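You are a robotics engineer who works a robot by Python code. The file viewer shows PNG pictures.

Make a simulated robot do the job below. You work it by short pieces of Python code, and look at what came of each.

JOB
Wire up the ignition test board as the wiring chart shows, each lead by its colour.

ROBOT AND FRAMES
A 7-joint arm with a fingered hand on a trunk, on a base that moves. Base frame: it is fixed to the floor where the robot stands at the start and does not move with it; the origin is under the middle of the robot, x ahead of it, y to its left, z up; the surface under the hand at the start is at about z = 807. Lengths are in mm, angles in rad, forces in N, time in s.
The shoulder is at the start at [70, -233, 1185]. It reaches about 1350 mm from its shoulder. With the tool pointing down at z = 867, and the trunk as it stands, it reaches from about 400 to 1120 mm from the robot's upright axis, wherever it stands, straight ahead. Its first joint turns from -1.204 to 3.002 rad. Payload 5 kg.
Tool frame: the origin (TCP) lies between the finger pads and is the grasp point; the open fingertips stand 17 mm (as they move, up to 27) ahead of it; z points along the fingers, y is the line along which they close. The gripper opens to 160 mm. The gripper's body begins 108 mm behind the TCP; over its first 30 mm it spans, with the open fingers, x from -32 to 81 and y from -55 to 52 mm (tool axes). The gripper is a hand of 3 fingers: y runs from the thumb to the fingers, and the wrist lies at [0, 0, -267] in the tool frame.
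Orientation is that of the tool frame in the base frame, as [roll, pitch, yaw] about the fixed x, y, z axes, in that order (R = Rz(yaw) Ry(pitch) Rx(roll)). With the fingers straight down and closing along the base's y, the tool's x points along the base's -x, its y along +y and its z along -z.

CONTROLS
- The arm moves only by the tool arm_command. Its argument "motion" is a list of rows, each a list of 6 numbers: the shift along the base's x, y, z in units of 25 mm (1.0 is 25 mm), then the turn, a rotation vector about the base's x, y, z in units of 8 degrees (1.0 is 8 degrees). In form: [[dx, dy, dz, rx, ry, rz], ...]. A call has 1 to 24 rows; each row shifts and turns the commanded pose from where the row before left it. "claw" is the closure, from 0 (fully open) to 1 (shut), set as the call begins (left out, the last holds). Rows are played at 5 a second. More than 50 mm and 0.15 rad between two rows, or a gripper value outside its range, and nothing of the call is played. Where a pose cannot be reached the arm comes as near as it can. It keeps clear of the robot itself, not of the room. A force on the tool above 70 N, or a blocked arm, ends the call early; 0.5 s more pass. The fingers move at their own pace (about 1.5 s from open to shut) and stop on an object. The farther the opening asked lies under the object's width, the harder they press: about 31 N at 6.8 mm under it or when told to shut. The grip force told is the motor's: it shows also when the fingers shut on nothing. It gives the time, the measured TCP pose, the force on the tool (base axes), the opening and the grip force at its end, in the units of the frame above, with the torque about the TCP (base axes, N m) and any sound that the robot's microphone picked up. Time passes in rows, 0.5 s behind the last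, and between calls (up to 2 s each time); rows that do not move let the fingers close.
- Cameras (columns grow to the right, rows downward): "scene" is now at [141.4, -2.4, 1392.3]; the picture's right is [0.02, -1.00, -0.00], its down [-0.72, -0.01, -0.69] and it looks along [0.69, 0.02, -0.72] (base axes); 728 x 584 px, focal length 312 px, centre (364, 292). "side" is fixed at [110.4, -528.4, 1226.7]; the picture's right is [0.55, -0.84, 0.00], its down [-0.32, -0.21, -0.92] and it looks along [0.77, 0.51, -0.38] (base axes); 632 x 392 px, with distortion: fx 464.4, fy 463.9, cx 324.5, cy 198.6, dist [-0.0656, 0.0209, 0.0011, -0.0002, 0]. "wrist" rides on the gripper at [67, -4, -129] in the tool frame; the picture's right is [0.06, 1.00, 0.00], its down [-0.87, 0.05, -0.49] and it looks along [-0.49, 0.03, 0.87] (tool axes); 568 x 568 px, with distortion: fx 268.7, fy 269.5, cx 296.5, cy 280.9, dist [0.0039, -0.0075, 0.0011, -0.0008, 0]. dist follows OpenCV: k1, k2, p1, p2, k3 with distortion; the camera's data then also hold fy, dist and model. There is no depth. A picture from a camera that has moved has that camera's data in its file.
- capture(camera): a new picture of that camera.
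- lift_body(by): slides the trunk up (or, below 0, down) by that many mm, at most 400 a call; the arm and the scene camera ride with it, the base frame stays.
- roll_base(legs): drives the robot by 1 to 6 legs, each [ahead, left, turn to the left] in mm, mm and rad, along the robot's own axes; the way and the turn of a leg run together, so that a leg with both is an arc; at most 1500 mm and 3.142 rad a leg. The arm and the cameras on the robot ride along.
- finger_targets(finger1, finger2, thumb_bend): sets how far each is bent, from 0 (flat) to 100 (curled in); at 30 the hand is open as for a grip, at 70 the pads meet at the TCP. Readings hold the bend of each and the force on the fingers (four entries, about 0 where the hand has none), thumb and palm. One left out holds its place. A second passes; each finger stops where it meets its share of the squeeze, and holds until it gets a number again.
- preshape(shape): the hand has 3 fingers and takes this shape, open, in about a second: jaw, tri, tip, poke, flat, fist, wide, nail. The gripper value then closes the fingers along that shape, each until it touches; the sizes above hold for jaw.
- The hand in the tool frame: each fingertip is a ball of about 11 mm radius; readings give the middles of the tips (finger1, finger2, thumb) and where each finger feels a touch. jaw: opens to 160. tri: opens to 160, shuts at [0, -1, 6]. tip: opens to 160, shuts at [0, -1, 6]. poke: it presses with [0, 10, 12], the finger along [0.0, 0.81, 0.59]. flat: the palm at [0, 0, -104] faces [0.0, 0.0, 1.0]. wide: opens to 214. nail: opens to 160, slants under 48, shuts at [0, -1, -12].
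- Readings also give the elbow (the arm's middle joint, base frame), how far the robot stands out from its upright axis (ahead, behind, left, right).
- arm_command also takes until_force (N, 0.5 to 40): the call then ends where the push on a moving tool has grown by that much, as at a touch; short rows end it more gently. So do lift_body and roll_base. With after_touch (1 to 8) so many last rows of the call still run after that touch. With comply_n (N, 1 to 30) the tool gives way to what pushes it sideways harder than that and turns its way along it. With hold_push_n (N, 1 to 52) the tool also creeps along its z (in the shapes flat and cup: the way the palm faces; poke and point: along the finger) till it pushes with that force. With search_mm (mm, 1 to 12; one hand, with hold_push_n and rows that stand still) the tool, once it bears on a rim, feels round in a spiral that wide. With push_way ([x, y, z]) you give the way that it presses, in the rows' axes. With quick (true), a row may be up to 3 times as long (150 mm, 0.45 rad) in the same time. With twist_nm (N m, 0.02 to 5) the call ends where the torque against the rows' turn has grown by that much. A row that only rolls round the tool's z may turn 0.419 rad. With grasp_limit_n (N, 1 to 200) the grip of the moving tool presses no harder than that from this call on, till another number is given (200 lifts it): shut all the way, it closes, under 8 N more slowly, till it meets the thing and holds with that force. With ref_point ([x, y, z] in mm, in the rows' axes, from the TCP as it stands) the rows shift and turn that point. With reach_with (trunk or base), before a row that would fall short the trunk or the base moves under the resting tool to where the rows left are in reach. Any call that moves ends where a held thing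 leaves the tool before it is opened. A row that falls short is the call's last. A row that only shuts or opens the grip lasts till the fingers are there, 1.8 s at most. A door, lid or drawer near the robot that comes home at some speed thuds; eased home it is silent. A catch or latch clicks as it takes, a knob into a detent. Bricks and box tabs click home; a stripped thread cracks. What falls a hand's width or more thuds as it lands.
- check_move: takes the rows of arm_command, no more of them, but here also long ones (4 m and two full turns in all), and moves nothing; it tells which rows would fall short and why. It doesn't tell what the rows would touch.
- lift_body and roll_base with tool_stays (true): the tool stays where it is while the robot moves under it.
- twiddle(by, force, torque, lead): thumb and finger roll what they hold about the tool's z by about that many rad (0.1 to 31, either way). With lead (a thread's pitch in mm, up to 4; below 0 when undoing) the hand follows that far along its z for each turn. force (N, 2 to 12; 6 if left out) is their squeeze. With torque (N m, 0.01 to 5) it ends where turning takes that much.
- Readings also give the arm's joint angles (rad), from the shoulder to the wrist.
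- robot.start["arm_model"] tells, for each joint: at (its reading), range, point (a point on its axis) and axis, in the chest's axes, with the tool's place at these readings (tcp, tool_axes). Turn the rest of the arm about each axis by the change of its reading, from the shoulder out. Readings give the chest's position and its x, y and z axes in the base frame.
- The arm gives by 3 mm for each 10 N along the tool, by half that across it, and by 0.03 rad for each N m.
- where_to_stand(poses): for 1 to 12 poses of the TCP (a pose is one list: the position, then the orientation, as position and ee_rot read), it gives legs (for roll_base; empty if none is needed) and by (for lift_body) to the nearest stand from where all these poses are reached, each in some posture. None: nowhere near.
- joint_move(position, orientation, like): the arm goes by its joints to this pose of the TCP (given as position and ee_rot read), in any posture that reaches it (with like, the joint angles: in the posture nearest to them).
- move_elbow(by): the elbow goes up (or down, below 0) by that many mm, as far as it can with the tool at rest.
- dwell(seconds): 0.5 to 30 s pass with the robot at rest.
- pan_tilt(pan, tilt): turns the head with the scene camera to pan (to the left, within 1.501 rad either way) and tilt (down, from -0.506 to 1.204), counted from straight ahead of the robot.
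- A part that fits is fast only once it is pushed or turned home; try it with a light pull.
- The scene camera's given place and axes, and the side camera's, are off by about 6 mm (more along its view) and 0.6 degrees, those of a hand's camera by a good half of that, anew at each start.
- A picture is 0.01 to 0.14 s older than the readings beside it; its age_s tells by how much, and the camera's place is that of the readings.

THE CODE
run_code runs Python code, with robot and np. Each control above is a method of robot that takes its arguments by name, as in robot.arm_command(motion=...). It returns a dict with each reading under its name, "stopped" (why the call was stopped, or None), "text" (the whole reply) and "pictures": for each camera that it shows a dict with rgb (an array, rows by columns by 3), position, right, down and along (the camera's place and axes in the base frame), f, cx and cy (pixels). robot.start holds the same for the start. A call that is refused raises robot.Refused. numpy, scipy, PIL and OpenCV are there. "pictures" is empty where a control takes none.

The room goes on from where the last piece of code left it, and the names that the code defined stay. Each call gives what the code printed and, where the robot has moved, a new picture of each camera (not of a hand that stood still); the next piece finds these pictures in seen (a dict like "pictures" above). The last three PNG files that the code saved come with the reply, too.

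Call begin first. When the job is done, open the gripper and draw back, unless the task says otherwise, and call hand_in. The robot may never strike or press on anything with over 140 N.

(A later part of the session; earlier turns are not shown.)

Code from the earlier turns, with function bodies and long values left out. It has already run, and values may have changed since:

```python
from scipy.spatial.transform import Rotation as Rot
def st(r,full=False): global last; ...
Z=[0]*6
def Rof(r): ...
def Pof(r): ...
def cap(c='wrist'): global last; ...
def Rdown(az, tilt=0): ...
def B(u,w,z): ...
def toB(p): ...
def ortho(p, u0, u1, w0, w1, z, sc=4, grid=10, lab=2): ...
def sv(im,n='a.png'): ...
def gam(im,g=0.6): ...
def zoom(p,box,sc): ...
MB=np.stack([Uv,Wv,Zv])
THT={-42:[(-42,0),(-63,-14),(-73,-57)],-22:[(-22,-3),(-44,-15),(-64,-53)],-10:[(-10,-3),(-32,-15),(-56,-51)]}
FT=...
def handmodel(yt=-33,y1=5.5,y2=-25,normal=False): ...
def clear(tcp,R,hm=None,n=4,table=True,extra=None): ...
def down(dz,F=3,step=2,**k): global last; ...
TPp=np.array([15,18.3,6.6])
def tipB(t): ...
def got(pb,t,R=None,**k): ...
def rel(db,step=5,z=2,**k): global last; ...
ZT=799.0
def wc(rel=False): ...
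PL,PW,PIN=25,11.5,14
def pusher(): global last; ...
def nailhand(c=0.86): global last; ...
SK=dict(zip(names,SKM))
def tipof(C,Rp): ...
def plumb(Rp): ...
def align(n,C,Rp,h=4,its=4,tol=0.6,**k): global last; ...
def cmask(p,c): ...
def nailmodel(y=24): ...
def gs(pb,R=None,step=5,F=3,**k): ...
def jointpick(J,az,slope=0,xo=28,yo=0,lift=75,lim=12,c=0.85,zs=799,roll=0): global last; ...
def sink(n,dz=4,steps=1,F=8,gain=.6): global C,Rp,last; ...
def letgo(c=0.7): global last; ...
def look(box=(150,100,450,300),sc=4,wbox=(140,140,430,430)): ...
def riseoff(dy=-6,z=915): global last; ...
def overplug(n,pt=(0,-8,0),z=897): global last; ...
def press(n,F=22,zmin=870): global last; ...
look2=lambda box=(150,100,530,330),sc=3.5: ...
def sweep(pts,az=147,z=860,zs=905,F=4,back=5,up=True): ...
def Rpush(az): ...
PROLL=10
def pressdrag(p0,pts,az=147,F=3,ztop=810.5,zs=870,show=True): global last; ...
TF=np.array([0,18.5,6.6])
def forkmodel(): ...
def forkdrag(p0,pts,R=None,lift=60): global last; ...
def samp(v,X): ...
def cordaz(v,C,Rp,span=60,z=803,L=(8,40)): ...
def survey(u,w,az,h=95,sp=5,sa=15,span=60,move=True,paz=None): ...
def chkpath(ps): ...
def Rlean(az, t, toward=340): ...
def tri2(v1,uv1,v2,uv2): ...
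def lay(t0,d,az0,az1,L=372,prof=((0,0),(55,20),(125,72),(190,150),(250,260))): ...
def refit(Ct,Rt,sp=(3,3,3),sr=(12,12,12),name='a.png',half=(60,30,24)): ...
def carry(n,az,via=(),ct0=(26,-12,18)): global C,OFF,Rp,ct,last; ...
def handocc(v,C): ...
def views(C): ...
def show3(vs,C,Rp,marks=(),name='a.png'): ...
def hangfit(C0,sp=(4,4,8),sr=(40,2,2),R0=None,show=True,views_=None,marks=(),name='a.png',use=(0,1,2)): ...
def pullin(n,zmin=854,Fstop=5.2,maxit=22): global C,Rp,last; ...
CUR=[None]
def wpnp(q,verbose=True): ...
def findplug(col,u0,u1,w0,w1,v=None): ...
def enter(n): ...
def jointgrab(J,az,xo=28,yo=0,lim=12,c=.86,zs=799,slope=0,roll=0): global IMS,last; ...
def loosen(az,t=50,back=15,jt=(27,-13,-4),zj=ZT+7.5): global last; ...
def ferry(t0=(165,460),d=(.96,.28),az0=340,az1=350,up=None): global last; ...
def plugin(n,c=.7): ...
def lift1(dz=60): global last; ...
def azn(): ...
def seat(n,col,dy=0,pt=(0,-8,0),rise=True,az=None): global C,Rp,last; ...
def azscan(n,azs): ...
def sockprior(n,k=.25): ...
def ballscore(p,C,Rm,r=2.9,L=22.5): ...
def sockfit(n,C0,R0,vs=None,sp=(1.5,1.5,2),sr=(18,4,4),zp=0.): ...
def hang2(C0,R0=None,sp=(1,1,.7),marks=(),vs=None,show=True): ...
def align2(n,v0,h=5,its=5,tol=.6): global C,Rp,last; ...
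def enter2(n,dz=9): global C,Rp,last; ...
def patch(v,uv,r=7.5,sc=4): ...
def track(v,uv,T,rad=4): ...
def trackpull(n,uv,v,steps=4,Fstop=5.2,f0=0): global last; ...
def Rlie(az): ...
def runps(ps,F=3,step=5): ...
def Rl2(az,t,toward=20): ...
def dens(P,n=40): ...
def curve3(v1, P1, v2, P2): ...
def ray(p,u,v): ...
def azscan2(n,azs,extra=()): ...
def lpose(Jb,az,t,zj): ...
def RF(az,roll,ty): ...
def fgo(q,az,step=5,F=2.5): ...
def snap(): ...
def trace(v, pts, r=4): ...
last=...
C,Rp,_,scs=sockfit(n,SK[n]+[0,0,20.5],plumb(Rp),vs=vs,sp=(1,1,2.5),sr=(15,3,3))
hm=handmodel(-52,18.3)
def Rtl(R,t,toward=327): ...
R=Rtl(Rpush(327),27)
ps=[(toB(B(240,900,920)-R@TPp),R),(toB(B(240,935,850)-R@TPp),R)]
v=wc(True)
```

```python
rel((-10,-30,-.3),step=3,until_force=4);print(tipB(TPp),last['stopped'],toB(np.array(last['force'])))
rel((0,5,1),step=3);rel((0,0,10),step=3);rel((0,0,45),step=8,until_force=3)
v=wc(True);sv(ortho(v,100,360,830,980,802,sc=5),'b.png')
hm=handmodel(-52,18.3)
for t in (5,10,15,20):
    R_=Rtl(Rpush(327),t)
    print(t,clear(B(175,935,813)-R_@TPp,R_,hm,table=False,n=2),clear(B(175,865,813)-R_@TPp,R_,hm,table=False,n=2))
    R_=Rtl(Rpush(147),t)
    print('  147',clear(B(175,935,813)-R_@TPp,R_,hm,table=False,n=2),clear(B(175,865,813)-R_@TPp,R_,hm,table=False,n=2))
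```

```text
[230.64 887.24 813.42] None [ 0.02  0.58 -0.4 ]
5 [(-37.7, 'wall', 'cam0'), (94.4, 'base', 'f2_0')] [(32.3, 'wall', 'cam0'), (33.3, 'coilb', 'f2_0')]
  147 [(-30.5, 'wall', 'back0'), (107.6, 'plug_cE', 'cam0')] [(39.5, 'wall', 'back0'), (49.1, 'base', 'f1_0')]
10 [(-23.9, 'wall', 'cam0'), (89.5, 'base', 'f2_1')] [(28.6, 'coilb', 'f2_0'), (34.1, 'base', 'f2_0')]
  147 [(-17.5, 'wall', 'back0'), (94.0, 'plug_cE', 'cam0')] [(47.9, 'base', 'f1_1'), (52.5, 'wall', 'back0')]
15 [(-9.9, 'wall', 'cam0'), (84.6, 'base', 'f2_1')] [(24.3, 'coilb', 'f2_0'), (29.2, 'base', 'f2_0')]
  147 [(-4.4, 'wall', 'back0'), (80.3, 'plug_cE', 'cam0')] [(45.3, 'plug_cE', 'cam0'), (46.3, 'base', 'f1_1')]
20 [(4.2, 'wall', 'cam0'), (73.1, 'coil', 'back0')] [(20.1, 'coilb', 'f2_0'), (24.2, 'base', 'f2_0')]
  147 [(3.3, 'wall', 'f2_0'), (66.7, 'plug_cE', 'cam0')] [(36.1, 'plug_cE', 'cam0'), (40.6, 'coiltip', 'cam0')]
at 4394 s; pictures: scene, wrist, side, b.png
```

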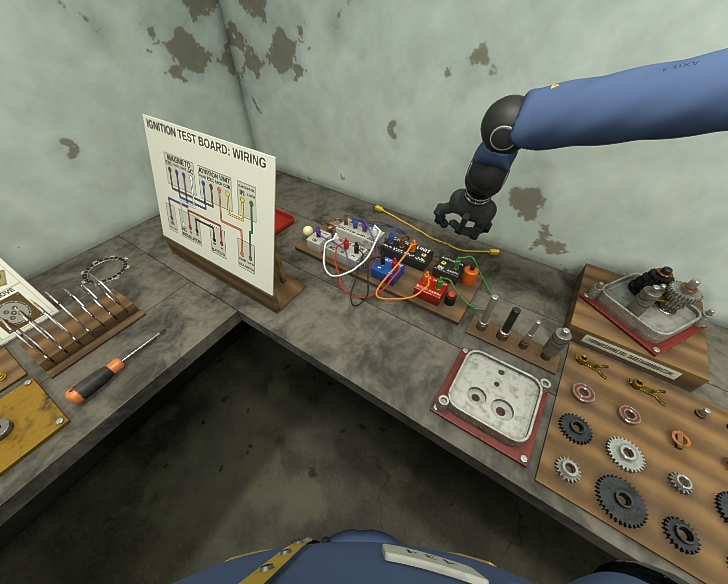

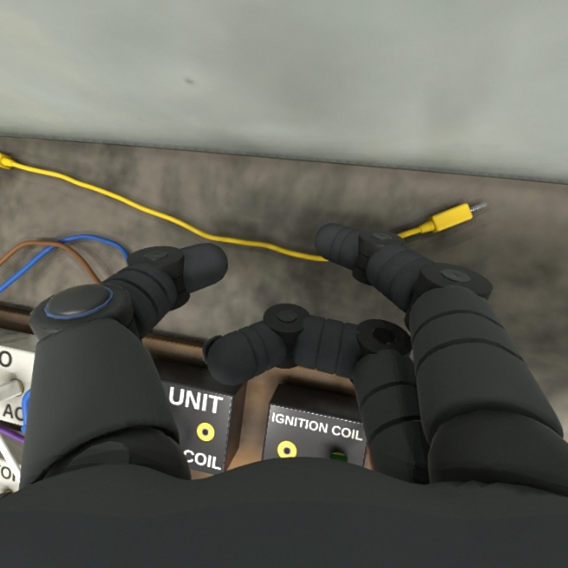

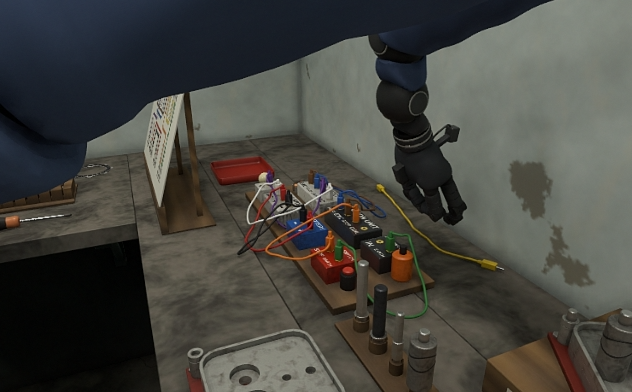

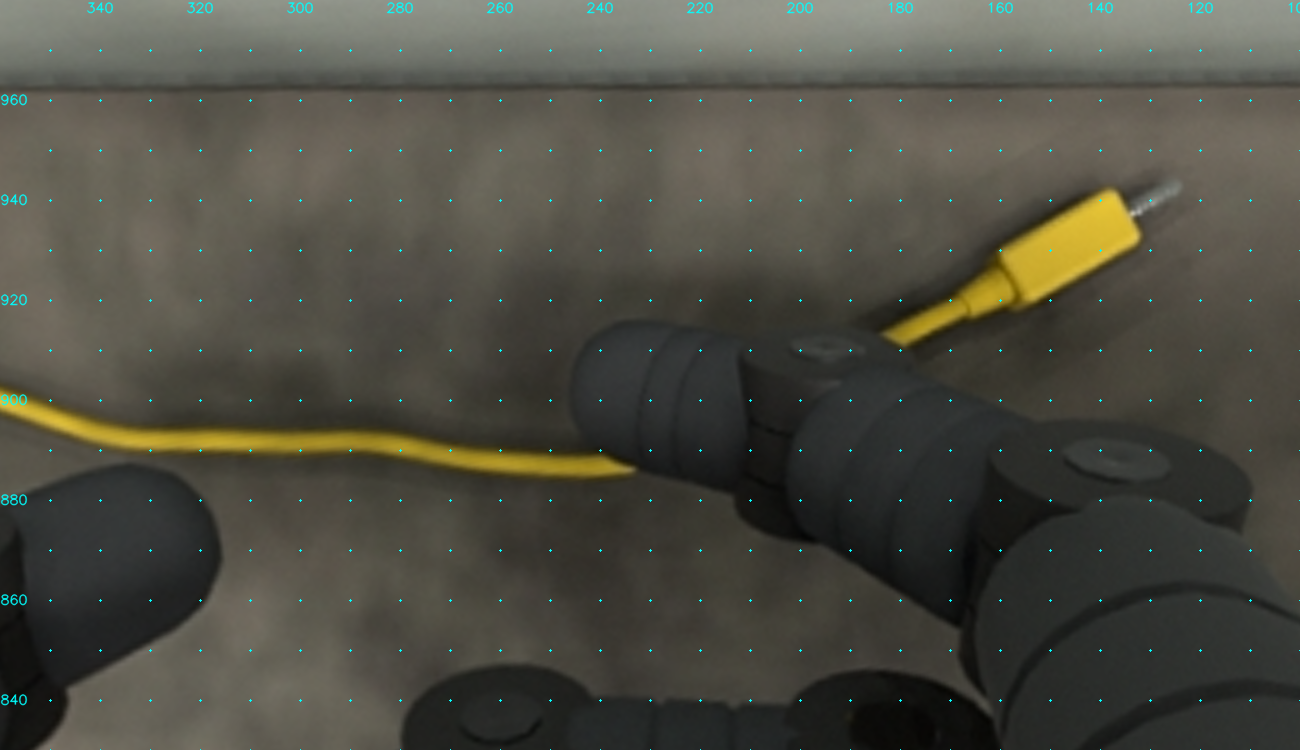

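```python
R=Rtl(Rpush(327),26)
for q in ((150,947),(150,880)): print(clear(B(*q,813)-R@TPp,R,hm,table=False,n=3))
got((150,935,860),TPp,R,quiet=True,fix=0,step=8,until_force=2)
got((150,948,832),TPp,R,quiet=True,tol=.8,fix=2,step=4,until_force=2);print(tipB(TPp),last['stopped'])
if not last['stopped']:
    down(19,2,1);print(tipB(TPp),toB(np.array(last['force'])))
    rel((0,0,1))
    i0=gam(zoom(cap(),(200,150,560,340),2.5),.7)
    rel((0,-35,0),step=3,until_force=4);print(tipB(TPp),last['stopped'])
    sv(np.vstack([i0,gam(zoom(cap(),(200,150,560,340),2.5),.7)]),'b.png')
```

```text
[(4.2, 'wall', 'f1_0'), (68.5, 'coil', 'back0'), (71.5, 'coiltip', 'back0')]
[(27.1, 'base', 'f2_0'), (29.0, 'coilb', 'f2_0'), (30.8, 'coiltip', 'back0')]
[151.03 948.95 830.37] None
t 4407.3 pos [871.9, -366.1, 815.5] rot [-2.966, -0.456, -0.574] F [1.1, 1.0, 0.9] T [0.0, -0.02, 0.0] w 56.8 gf 0.5 stop stopped in row 19: the force on the tool changed by as much as was asked; the commanded pose now lies on the row's line, as far along as the tool got
[151.39 948.39 813.4 ] [1.44 0.38 0.9 ]
[151.3  913.59 815.47] None
at 4411 s; pictures: scene, wrist, side, b.png
```

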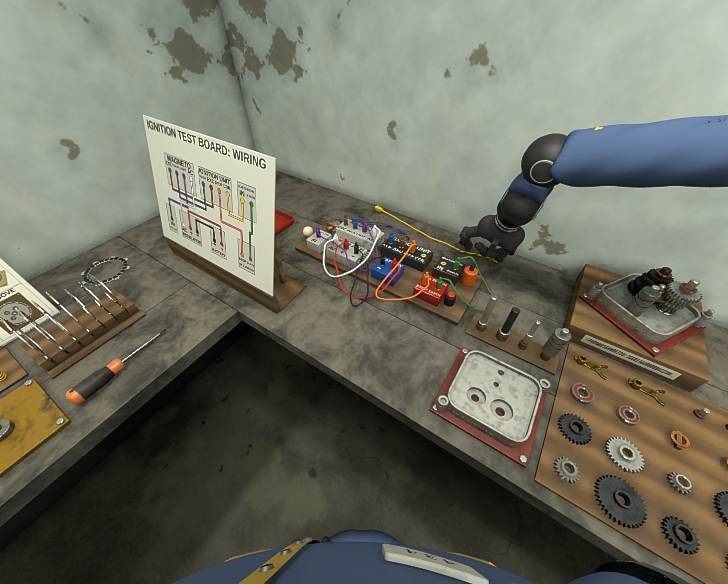

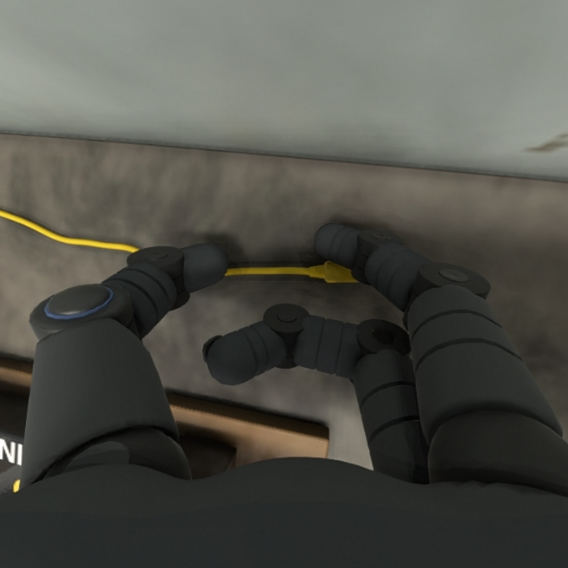

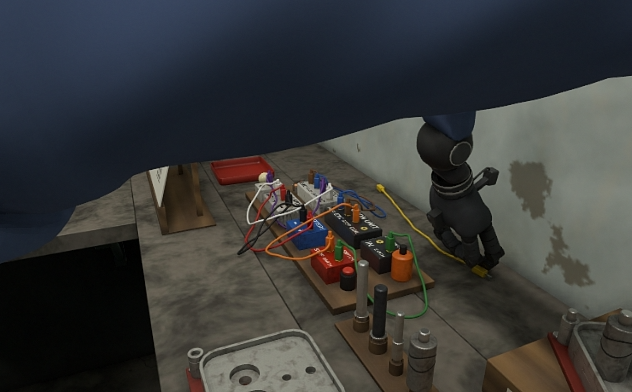

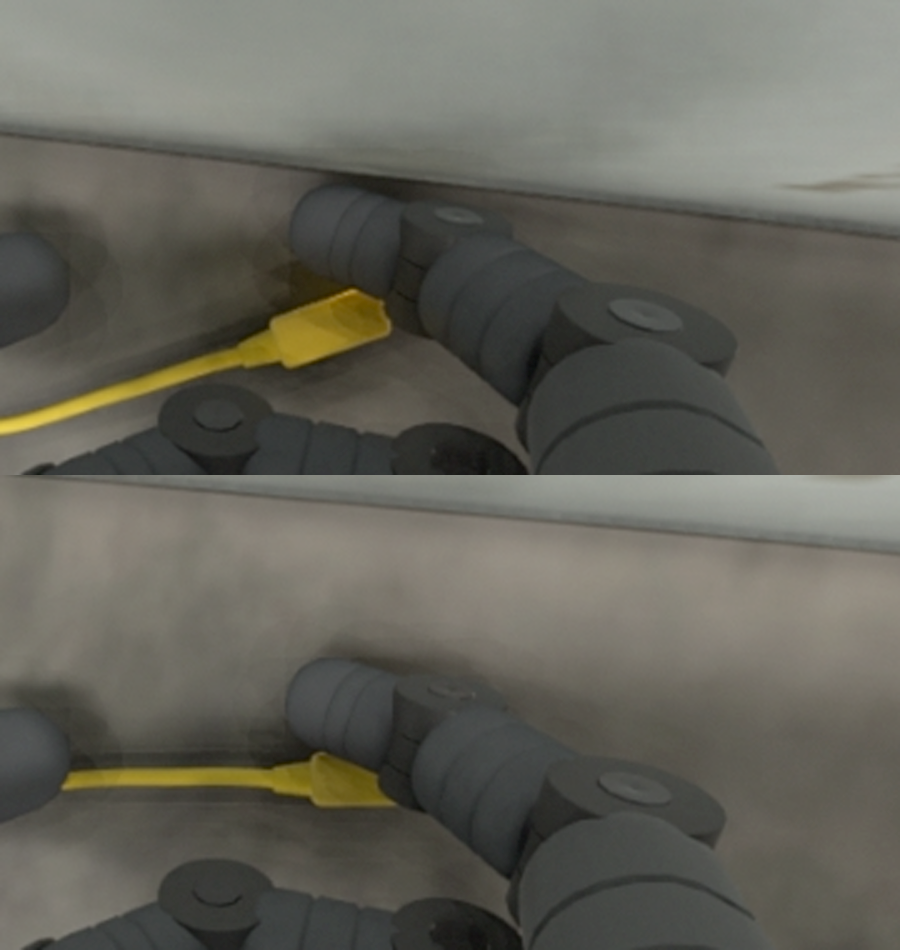

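```python
rel((6,-36,-.5),step=3,until_force=4);print(tipB(TPp),last['stopped'],toB(np.array(last['force'])))
rel((0,6,1),step=3);rel((0,0,10),step=3);rel((0,0,45),step=8,until_force=3)
R=Rtl(Rpush(327),12)
got((200,870,900),TPp,R,quiet=True,fix=0,step=8,until_force=2)
v=wc(True);sv(ortho(v,100,360,790,960,802,sc=5),'b.png')
```

```text
[157.27 877.98 814.67] None [ 0.84 -0.55  0.5 ]
at 4422 s; pictures: scene, wrist, side, b.png
```

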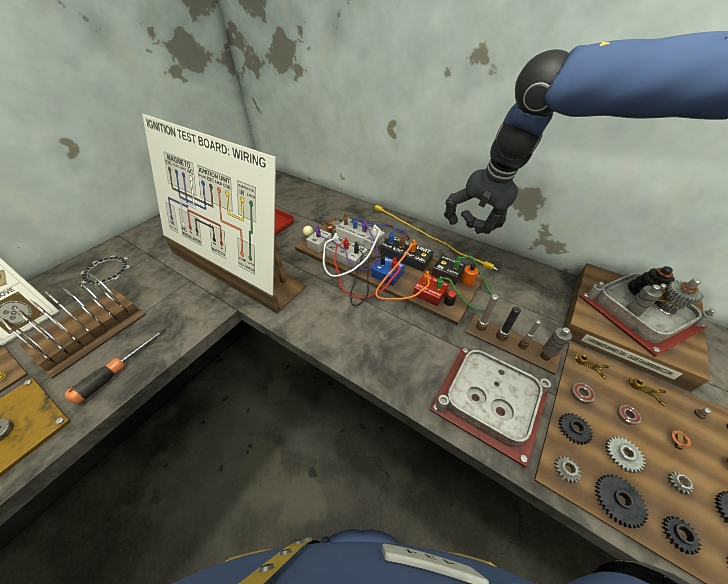

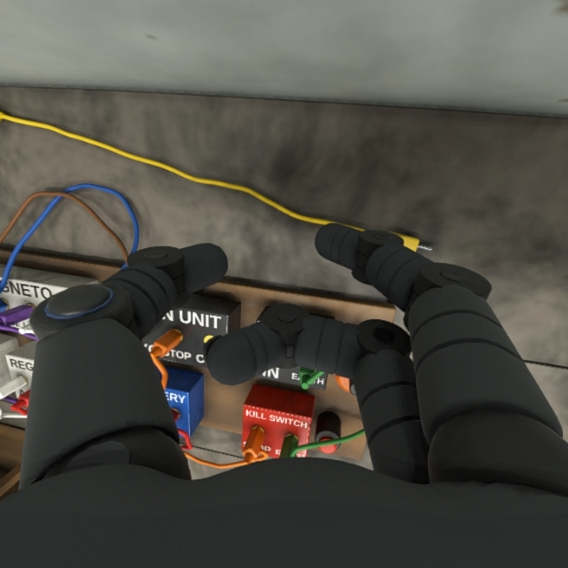

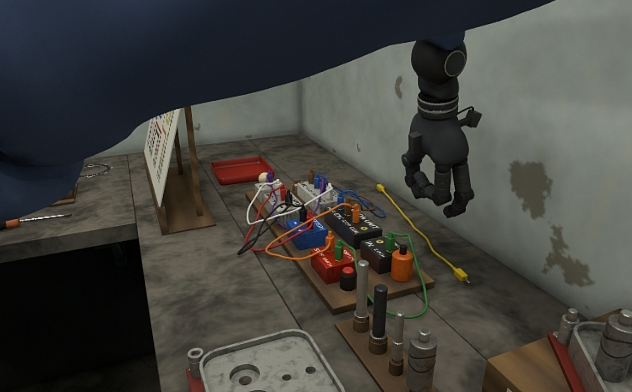

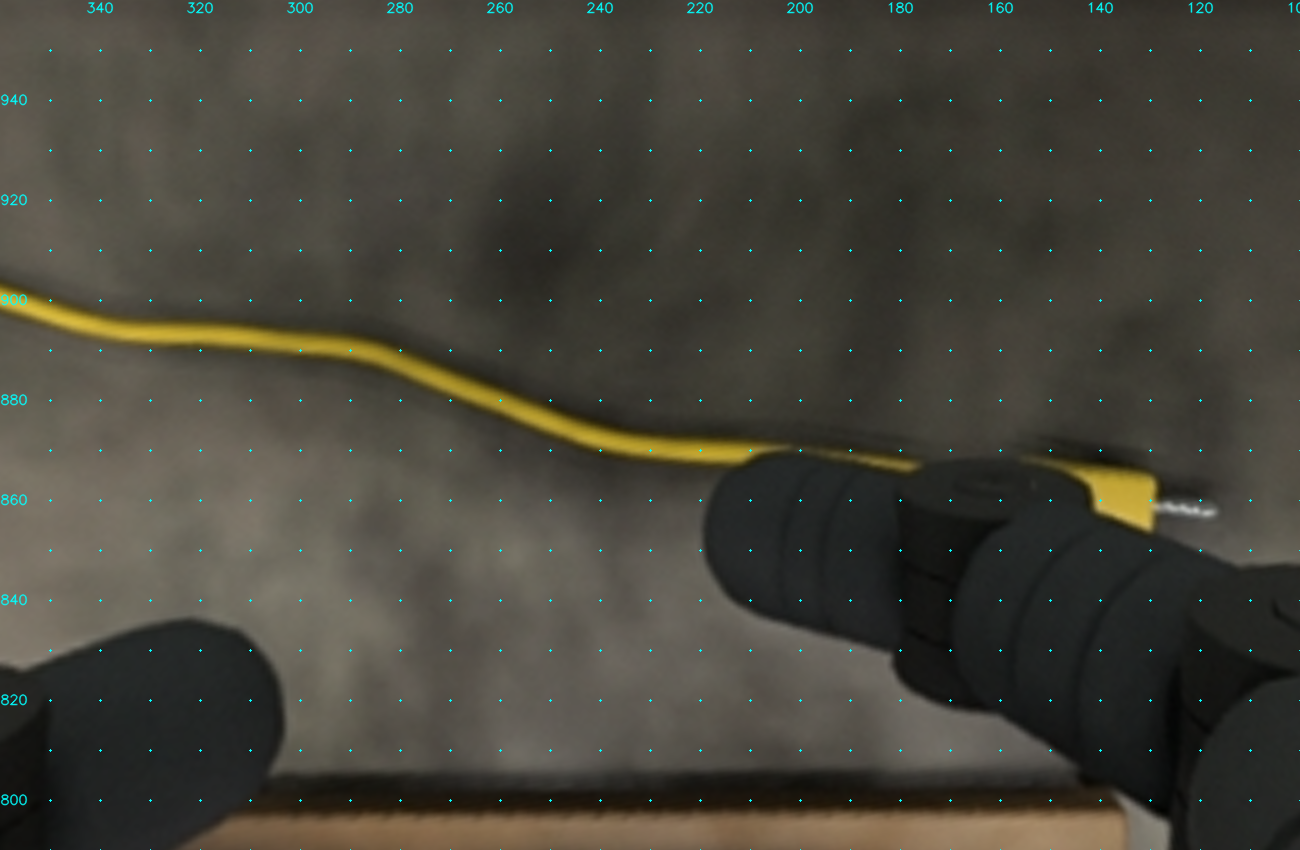

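```python
runps([((215,820,985),Rdown(320)),((210,810,990),Rdown(280))],step=10)
nailhand(.86)
runps([((195,830,970),Rdown(235)),((175,858,912),Rdown(231))],step=8)
print(clear(Pof(last),Rof(last),nailmodel(22),table=False,n=3))
J,a=survey(143,861,231,sp=4,sa=10,move=False,paz=231)
R_=Rdown(a);print(clear(B(J[0],J[1],804)-R_@np.array([28,0,-5.]),R_,nailmodel(22),table=False,n=4))
```

```text
[1, 3] every row is in reach

jaw [[15.5, 90.8, 6.1], [-14.9, 89.7, 7.8], [-0.3, -91.7, 5.5]]
nail [[15.5, 90.8, 6.1], [-14.9, 89.7, 7.8], [-0.3, -91.7, 5.5]]
[2, 3] every row is in reach

[(24.7, 'wall', 'th1'), (56.1, 'plug_cE', 'f2_0'), (59.9, 'coiltip', 'f1_0')]
C [144.23 860.65 806.04] az 230.0 pitch 1.0 roll 4.3 tip [117.93 857.41 805.58] [7.66, 7.66, 7.66]
J [166.56 863.4  806.43] cord az 229.0 score 186
[(2.9, 'base', 'f1_1'), (5.7, 'coilb', 'f1_1'), (16.6, 'wall', 'th1'), (22.7, 'coil', 'f1_1')]
at 4448 s; pictures: scene, wrist, side, a.png
```

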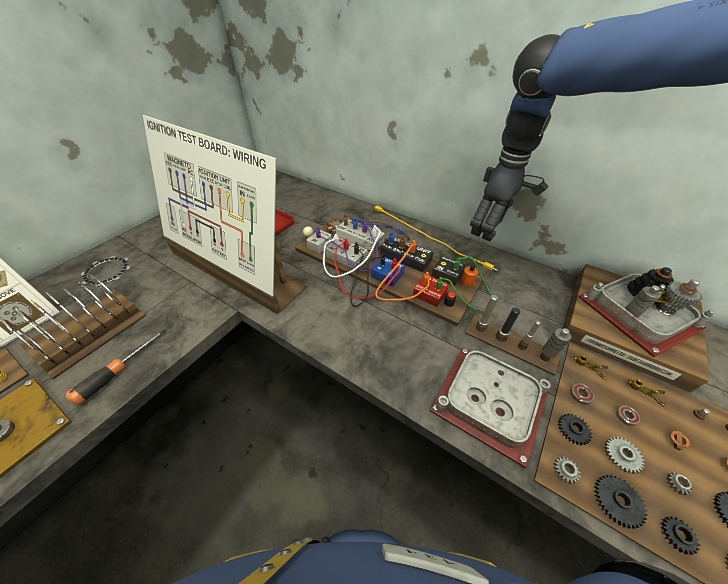

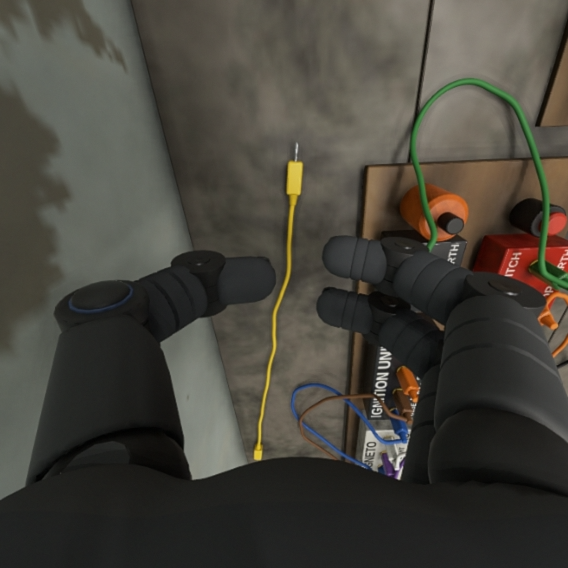

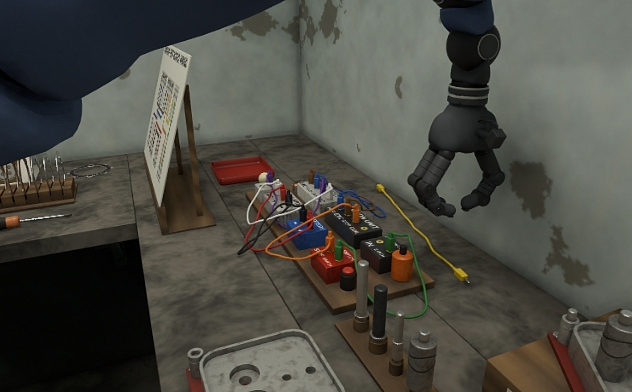

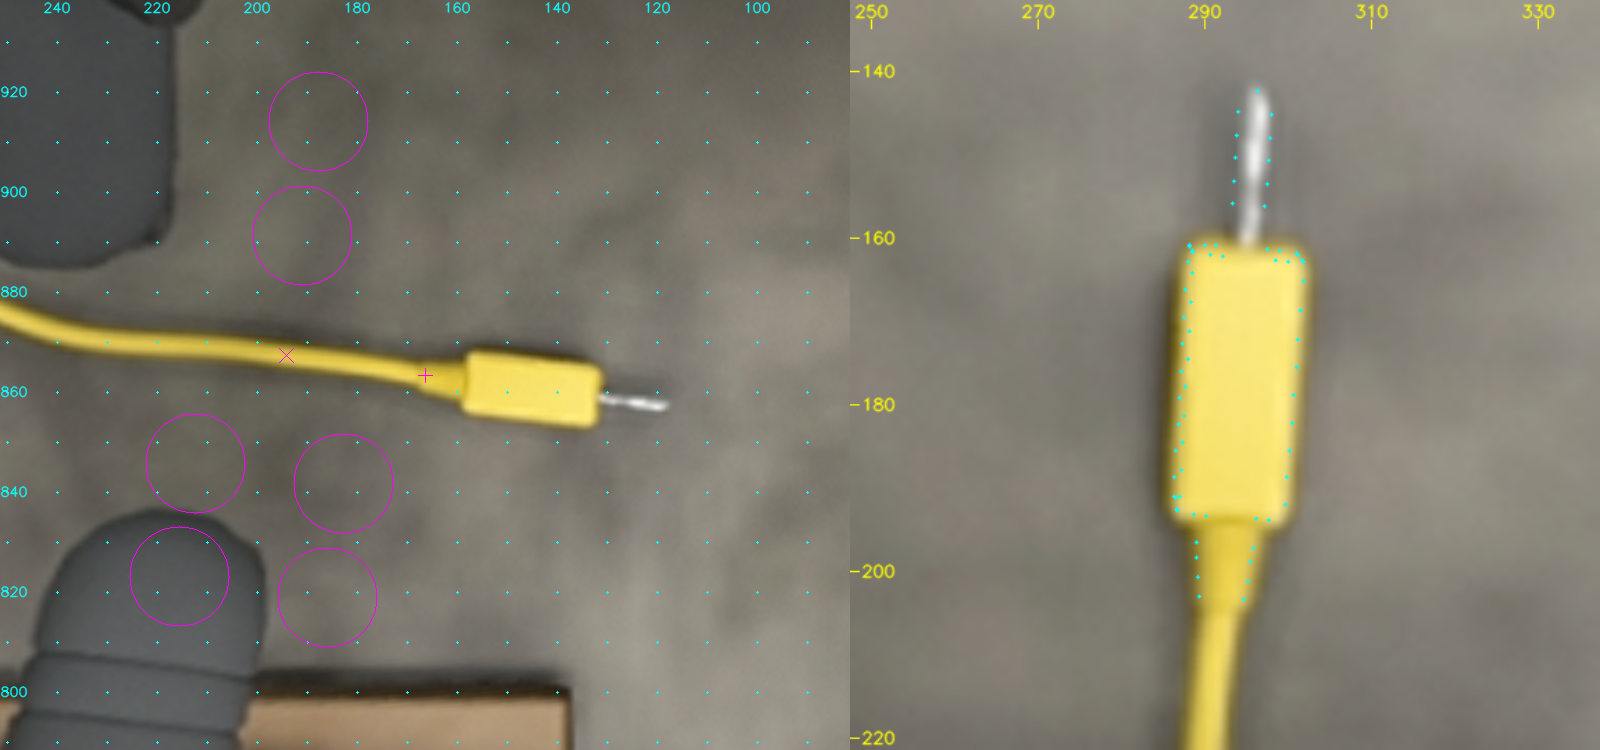

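```python
a=229.5
z=jointgrab(J,a,yo=3,c=.875)
jt=np.array((27,-13,-4.));R0=Rdown(a);Jw=Pof(last)+R0@jt;Jw[2]=ZT+7.5
for t in (30,50):
    R_=Rdown(a,t);print(t,clear(Jw-R0[:,0]*15*t/50-R_@jt,R_,nailmodel(7),n=5))
```

```text
[(7.0, 'base', 'f1_1'), (9.4, 'coilb', 'f1_1'), (14.4, 'wall', 'th1')]
t 4457.9 pos [834.1, -311.8, 800.3] rot [-3.139, 0.0, -2.273] F [0.0, -0.2, 0.1] T [-0.02, -0.01, 0.01] w 20.6 gf 0.1 stop stopped in row 18: the force on the tool changed by as much as was asked; the commanded pose now lies on the row's line, as far along as the tool got
[0.3, 0.0, 0.0, 0.0, 2.2, 0.0] [[14.3, 5.0, -12.0], [-15.1, 4.7, -12.2], [-0.1, -10.7, -12.3]]
30 [(9.4, 'table', 'f1_0'), (17.0, 'base', 'f1_1'), (18.9, 'coilb', 'f1_1'), (20.7, 'wall', 'th1'), (27.3, 'coil', 'f1_1')]
50 [(9.5, 'sample', 'wrist1'), (10.5, 'table', 'f1_0'), (14.0, 'base', 'f1_1'), (22.2, 'coilb', 'f2_1'), (22.3, 'wall', 'th1')]
at 4460 s; pictures: scene, wrist, side, b.png
```

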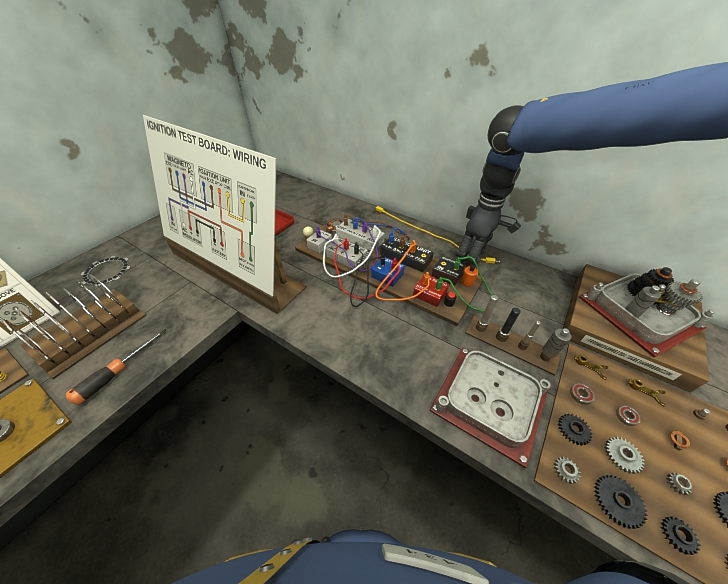

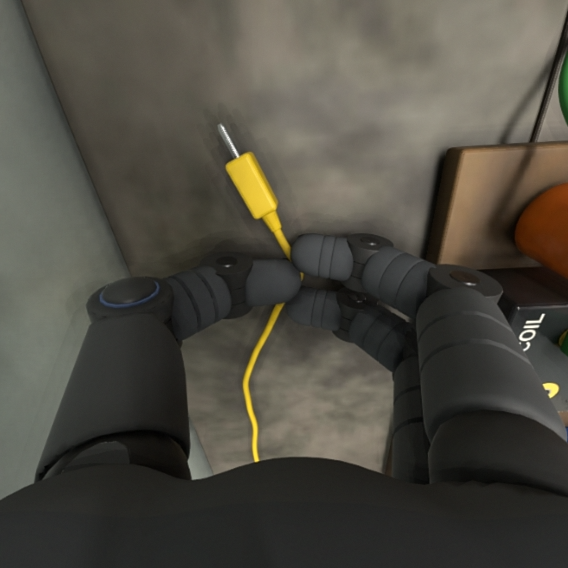

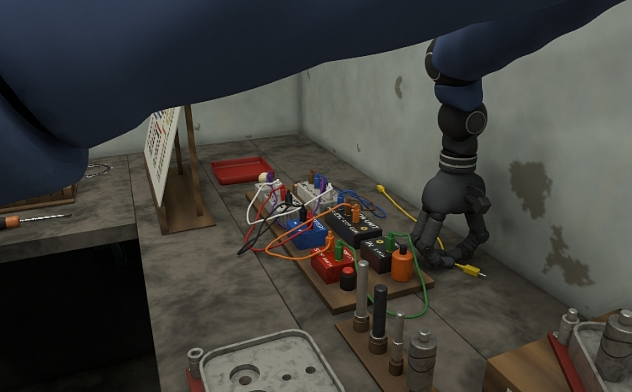

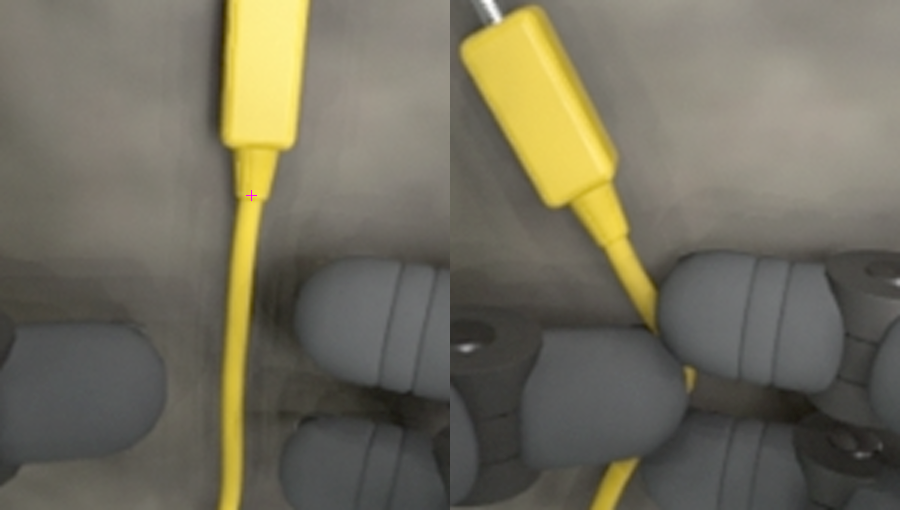

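```python
rel((0,0,5),step=2);rel((55,0,0),step=4,until_force=3);print(toB(Pof(last)),last['stopped'])
if not last['stopped']: print(loosen(a))
```

```text
[248.69 868.17 803.3 ] None
[(10.5, 'table', 'f1_0'), (12.0, 'coilb', 'f1_1'), (13.4, 'base', 'f1_1')]
[1, 2, 3, 4, 5] every row is in reach

t 4474.4 pos [867.9, -258.5, 824.9] rot [3.141, 0.878, -2.275] F [-0.5, 0.2, -0.3] T [-0.03, 0.0, 0.02] w 0.0 gf 12.0 stop None
True
at 4483 s; pictures: scene, wrist, side, b.png
```

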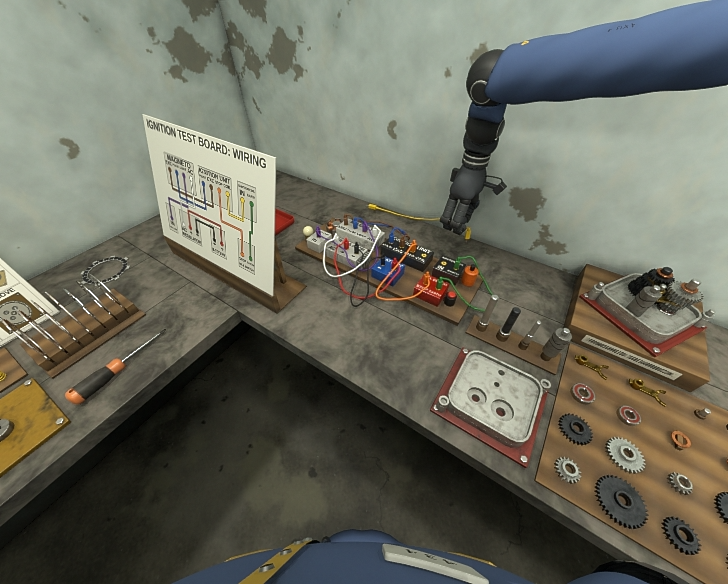

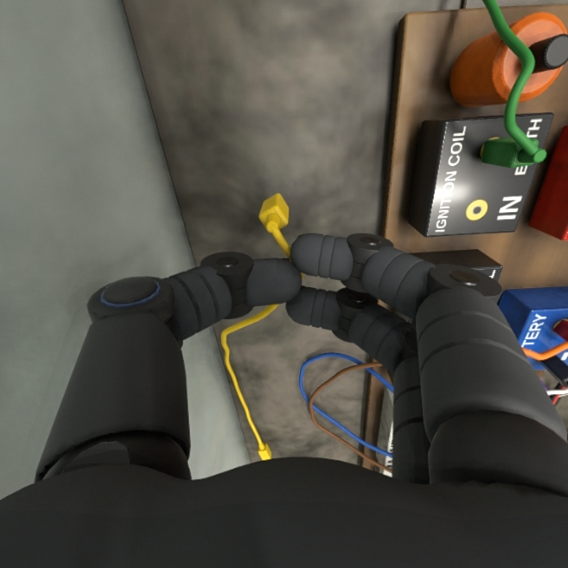

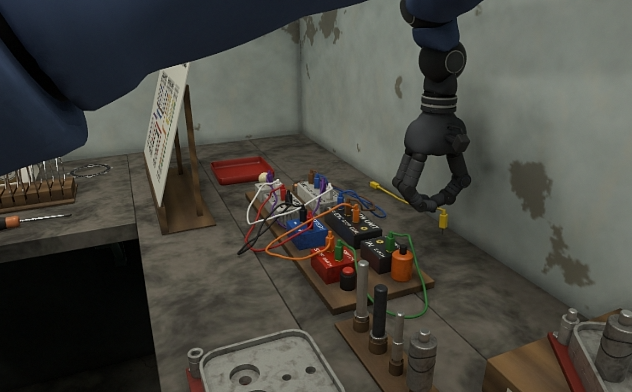

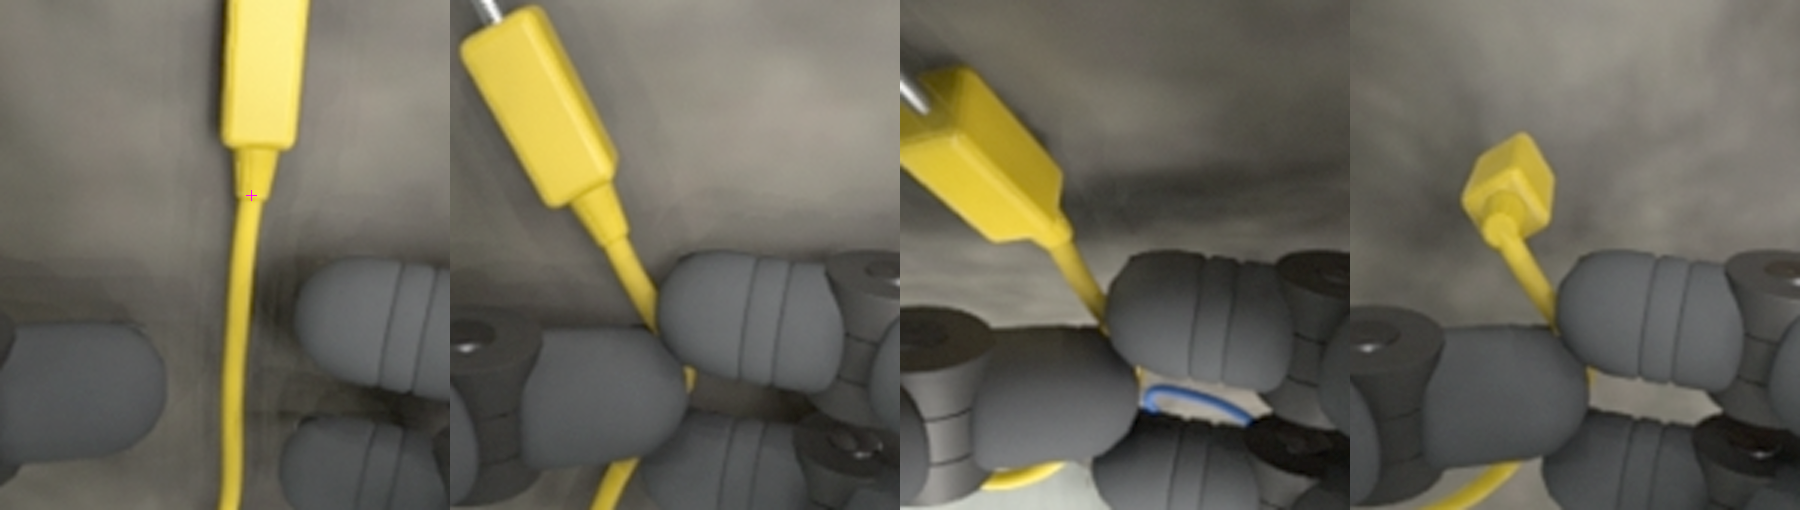

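```python
last=robot.arm_command(motion=[Z]*2,claw=1.0,grasp_limit_n=20)
ps=[((200,862,940),Rdown(232)),((110,860,1005),Rdown(237)),((180,860,1120),Rdown(237,5)),((280,860,1168),Rdown(237,10)),((290,850,1215),Rdown(237,14)),((280,835,1300),Rdown(237,18))]
for pb,R_ in ps: print(clear(B(*pb),R_,nailmodel(7),table=False,n=2))
if chkpath(ps):
    ims=[]
    for pb,R_ in ps:
        if not gs(pb,R_,step=5,F=3):break
        ims.append(zoom(cap('scene'),(350,0,560,290),1.5))
    last=robot.dwell(seconds=1.5);st(last)
    sv(np.hstack(ims),'b.png')
```

```text
[(25.1, 'wall', 'th1'), (85.8, 'plug_cE', 'f1_0')]
[(26.9, 'wall', 'th1'), (149.0, 'sample', 'f1_0')]
[(26.9, 'wall', 'th1'), (248.0, 'plug_cE', 'f2_0')]
[(26.9, 'wall', 'th1'), (295.4, 'plug_cE', 'f1_0')]
[(36.9, 'wall', 'th1'), (337.8, 'plug_uS', 'f1_0')]
[(51.9, 'wall', 'th1'), (388.5, 'chart', 'f2_0')]
[1, 2, 4, 5, 6, 7] every row is in reach

t 4519.5 pos [854.5, -219.6, 1300.8] rot [-3.139, 0.317, -2.152] F [-1.0, -0.6, -1.4] T [-0.02, -0.02, 0.0] w 0.0 gf 20.0 stop None
at 4520 s; pictures: scene, wrist, side, b.png
```

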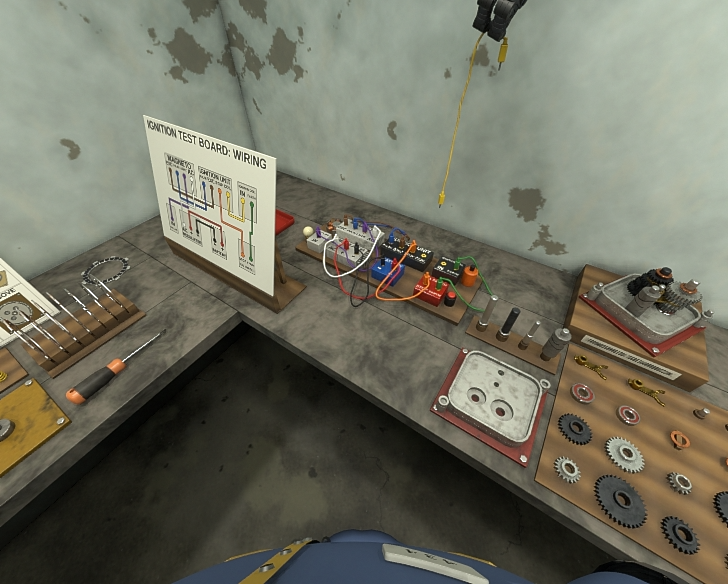

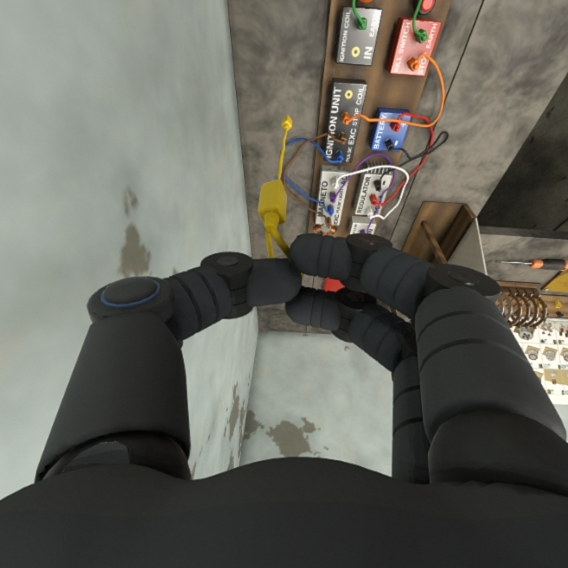

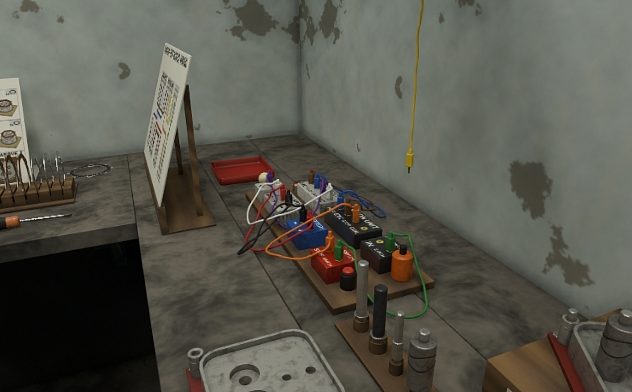

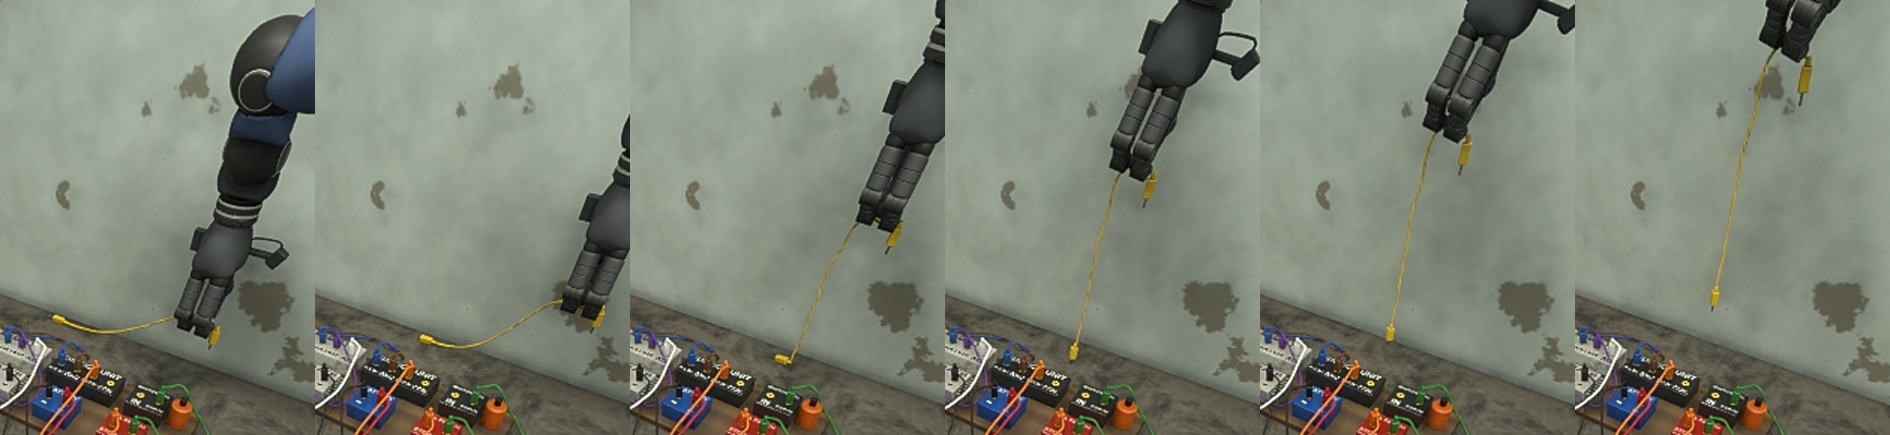

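```python
ps=[((270,700,1300),Rlean(265,12,20)),((255,560,1290),Rlean(300,5,20)),((240,480,1235),Rdown(335)),((232,470,1200),Rdown(345))]
if runps(ps):
    last=robot.dwell(seconds=3);im0=zoom(cap('side'),(130,60,380,350),2)
    t0=np.array((232,470.));d=np.array((.2,.98))
    ps=[((*(t0+d*s),z),Rdown(az)) for s,z,az in ((0,1173,345),(55,1151,347),(125,1099,352),(190,1030,362),(235,985,375))]
    print(runps(ps));last=robot.dwell(seconds=1)
    sv(np.hstack([im0,zoom(cap('side'),(130,60,380,350),2)]),'b.png')
```

```text
[2, 4, 6, 7] every row is in reach

[1, 2, 3, 4, 5] every row is in reach

True
at 4564 s; pictures: scene, wrist, side, b.png
```

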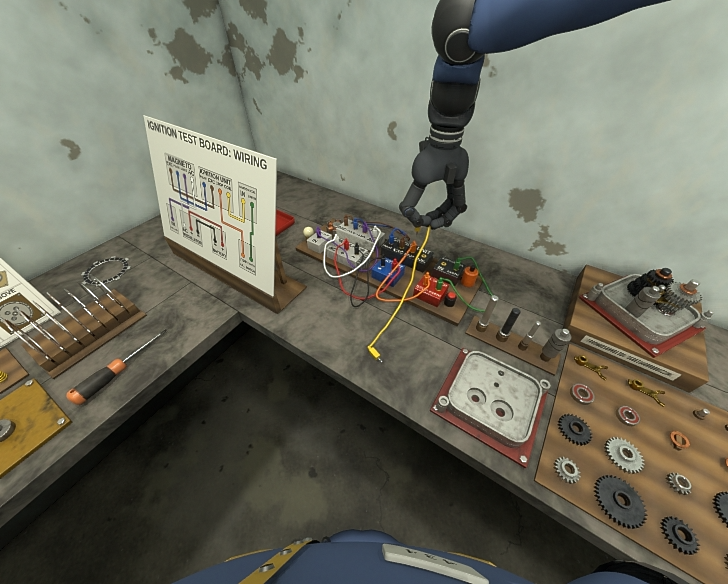

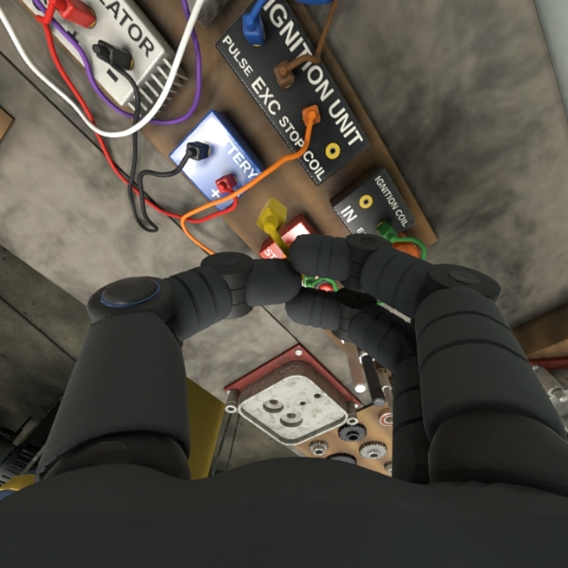

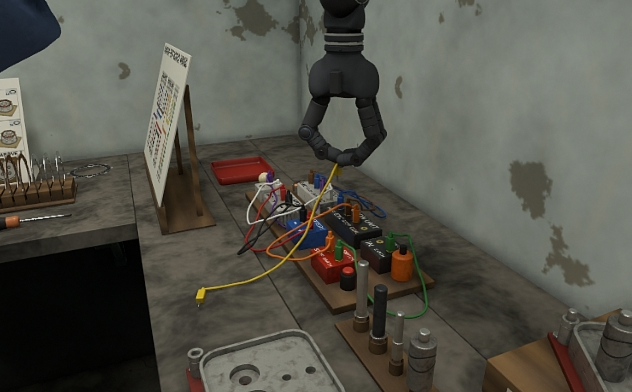

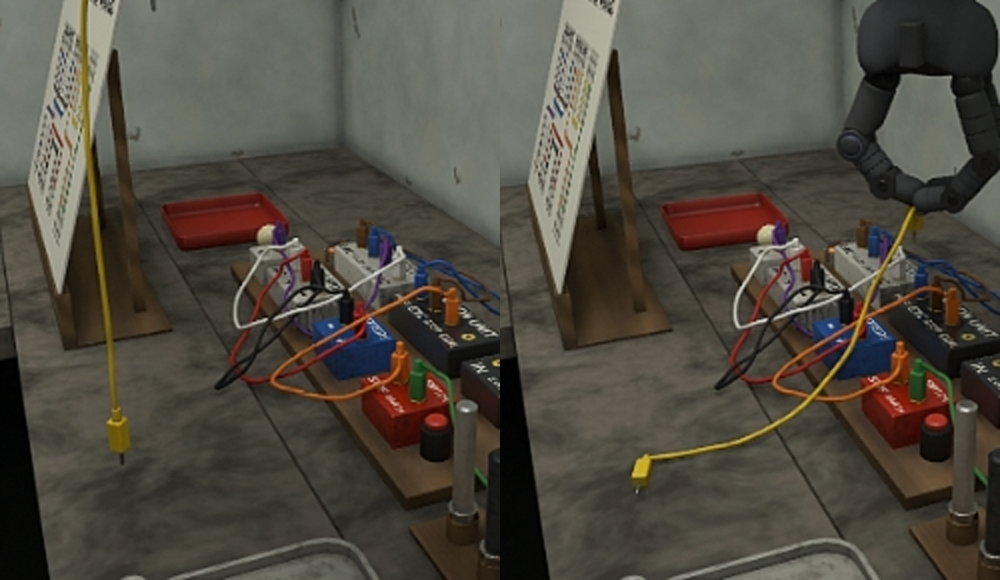

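```python
n='uC';CUR[0]=n
last=robot.dwell(seconds=1.5)
ok=carry(n,382,ct0=(25,-15,15))
if ok:
    C,Rp=align(n,C,Rp,h=5)
    last=robot.dwell(seconds=2)
    C,Rp,vs=hangfit(C,R0=plumb(Rp),sp=(1.5,1.5,2),sr=(15,.7,.7),marks=[SK[n]])
    print(toB(C-SK[n]-[0,0,PL/2+PIN]), toB(tipof(C,Rp)-SK[n]))
```

```text
C [306.21 706.02 970.5 ] axis [-0.02  0.02 -1.  ] [3.12, 3.09] tool [ 23.8 -13.9  14.1]
in tool [ 23.8  -13.91  14.12]
[(8.9, 'unit', 'f1_0'), (9.1, 'coilb', 'f2_0'), (23.4, 'plug_cE', 'f2_1')] [(12.5, 'unit', 'th0'), (13.5, 'coilb', 'f2_0')]
no rings
C [296.76 759.05 890.53] axis [ 0.02 -0.   -1.  ] [3.22, 3.21] tool [ 25.3 -14.8  14.3]
in tool [ 25.33 -14.81  14.32]
no rings
C [296.27 754.86 877.03] axis [ 0.03 -0.   -1.  ] [3.41, 3.41] tool [ 23.6 -14.4  15.2]
  err [-1.04 -1.95  3.31]
no rings
C [296.71 755.71 876.73] axis [ 0.03  0.   -1.  ] [3.29, 3.29] tool [ 22.3 -14.8  18.5]
  err [-0.6  -1.09  3.01]
no rings
C [295.93 755.23 877.05] axis [ 0.03  0.02 -1.  ] [3.33, 3.33] tool [ 22.7 -14.9  19.5]
  err [-1.38 -1.57  3.34]
no rings
C [297.71 757.29 875.79] axis [ 0.02 -0.01 -1.  ] [3.39, 3.39] tool [ 21.7 -15.1  20. ]
  err [0.4  0.49 2.07]
no rings
C [297.84 757.48 875.64] axis [ 0.02  0.   -1.  ] [3.31, 3.31] tool [ 21.9 -15.   20.1]
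[0.53 0.67 1.93] [1.06 0.76 1.93]
at 4585 s; pictures: scene, wrist, side, a.png
```

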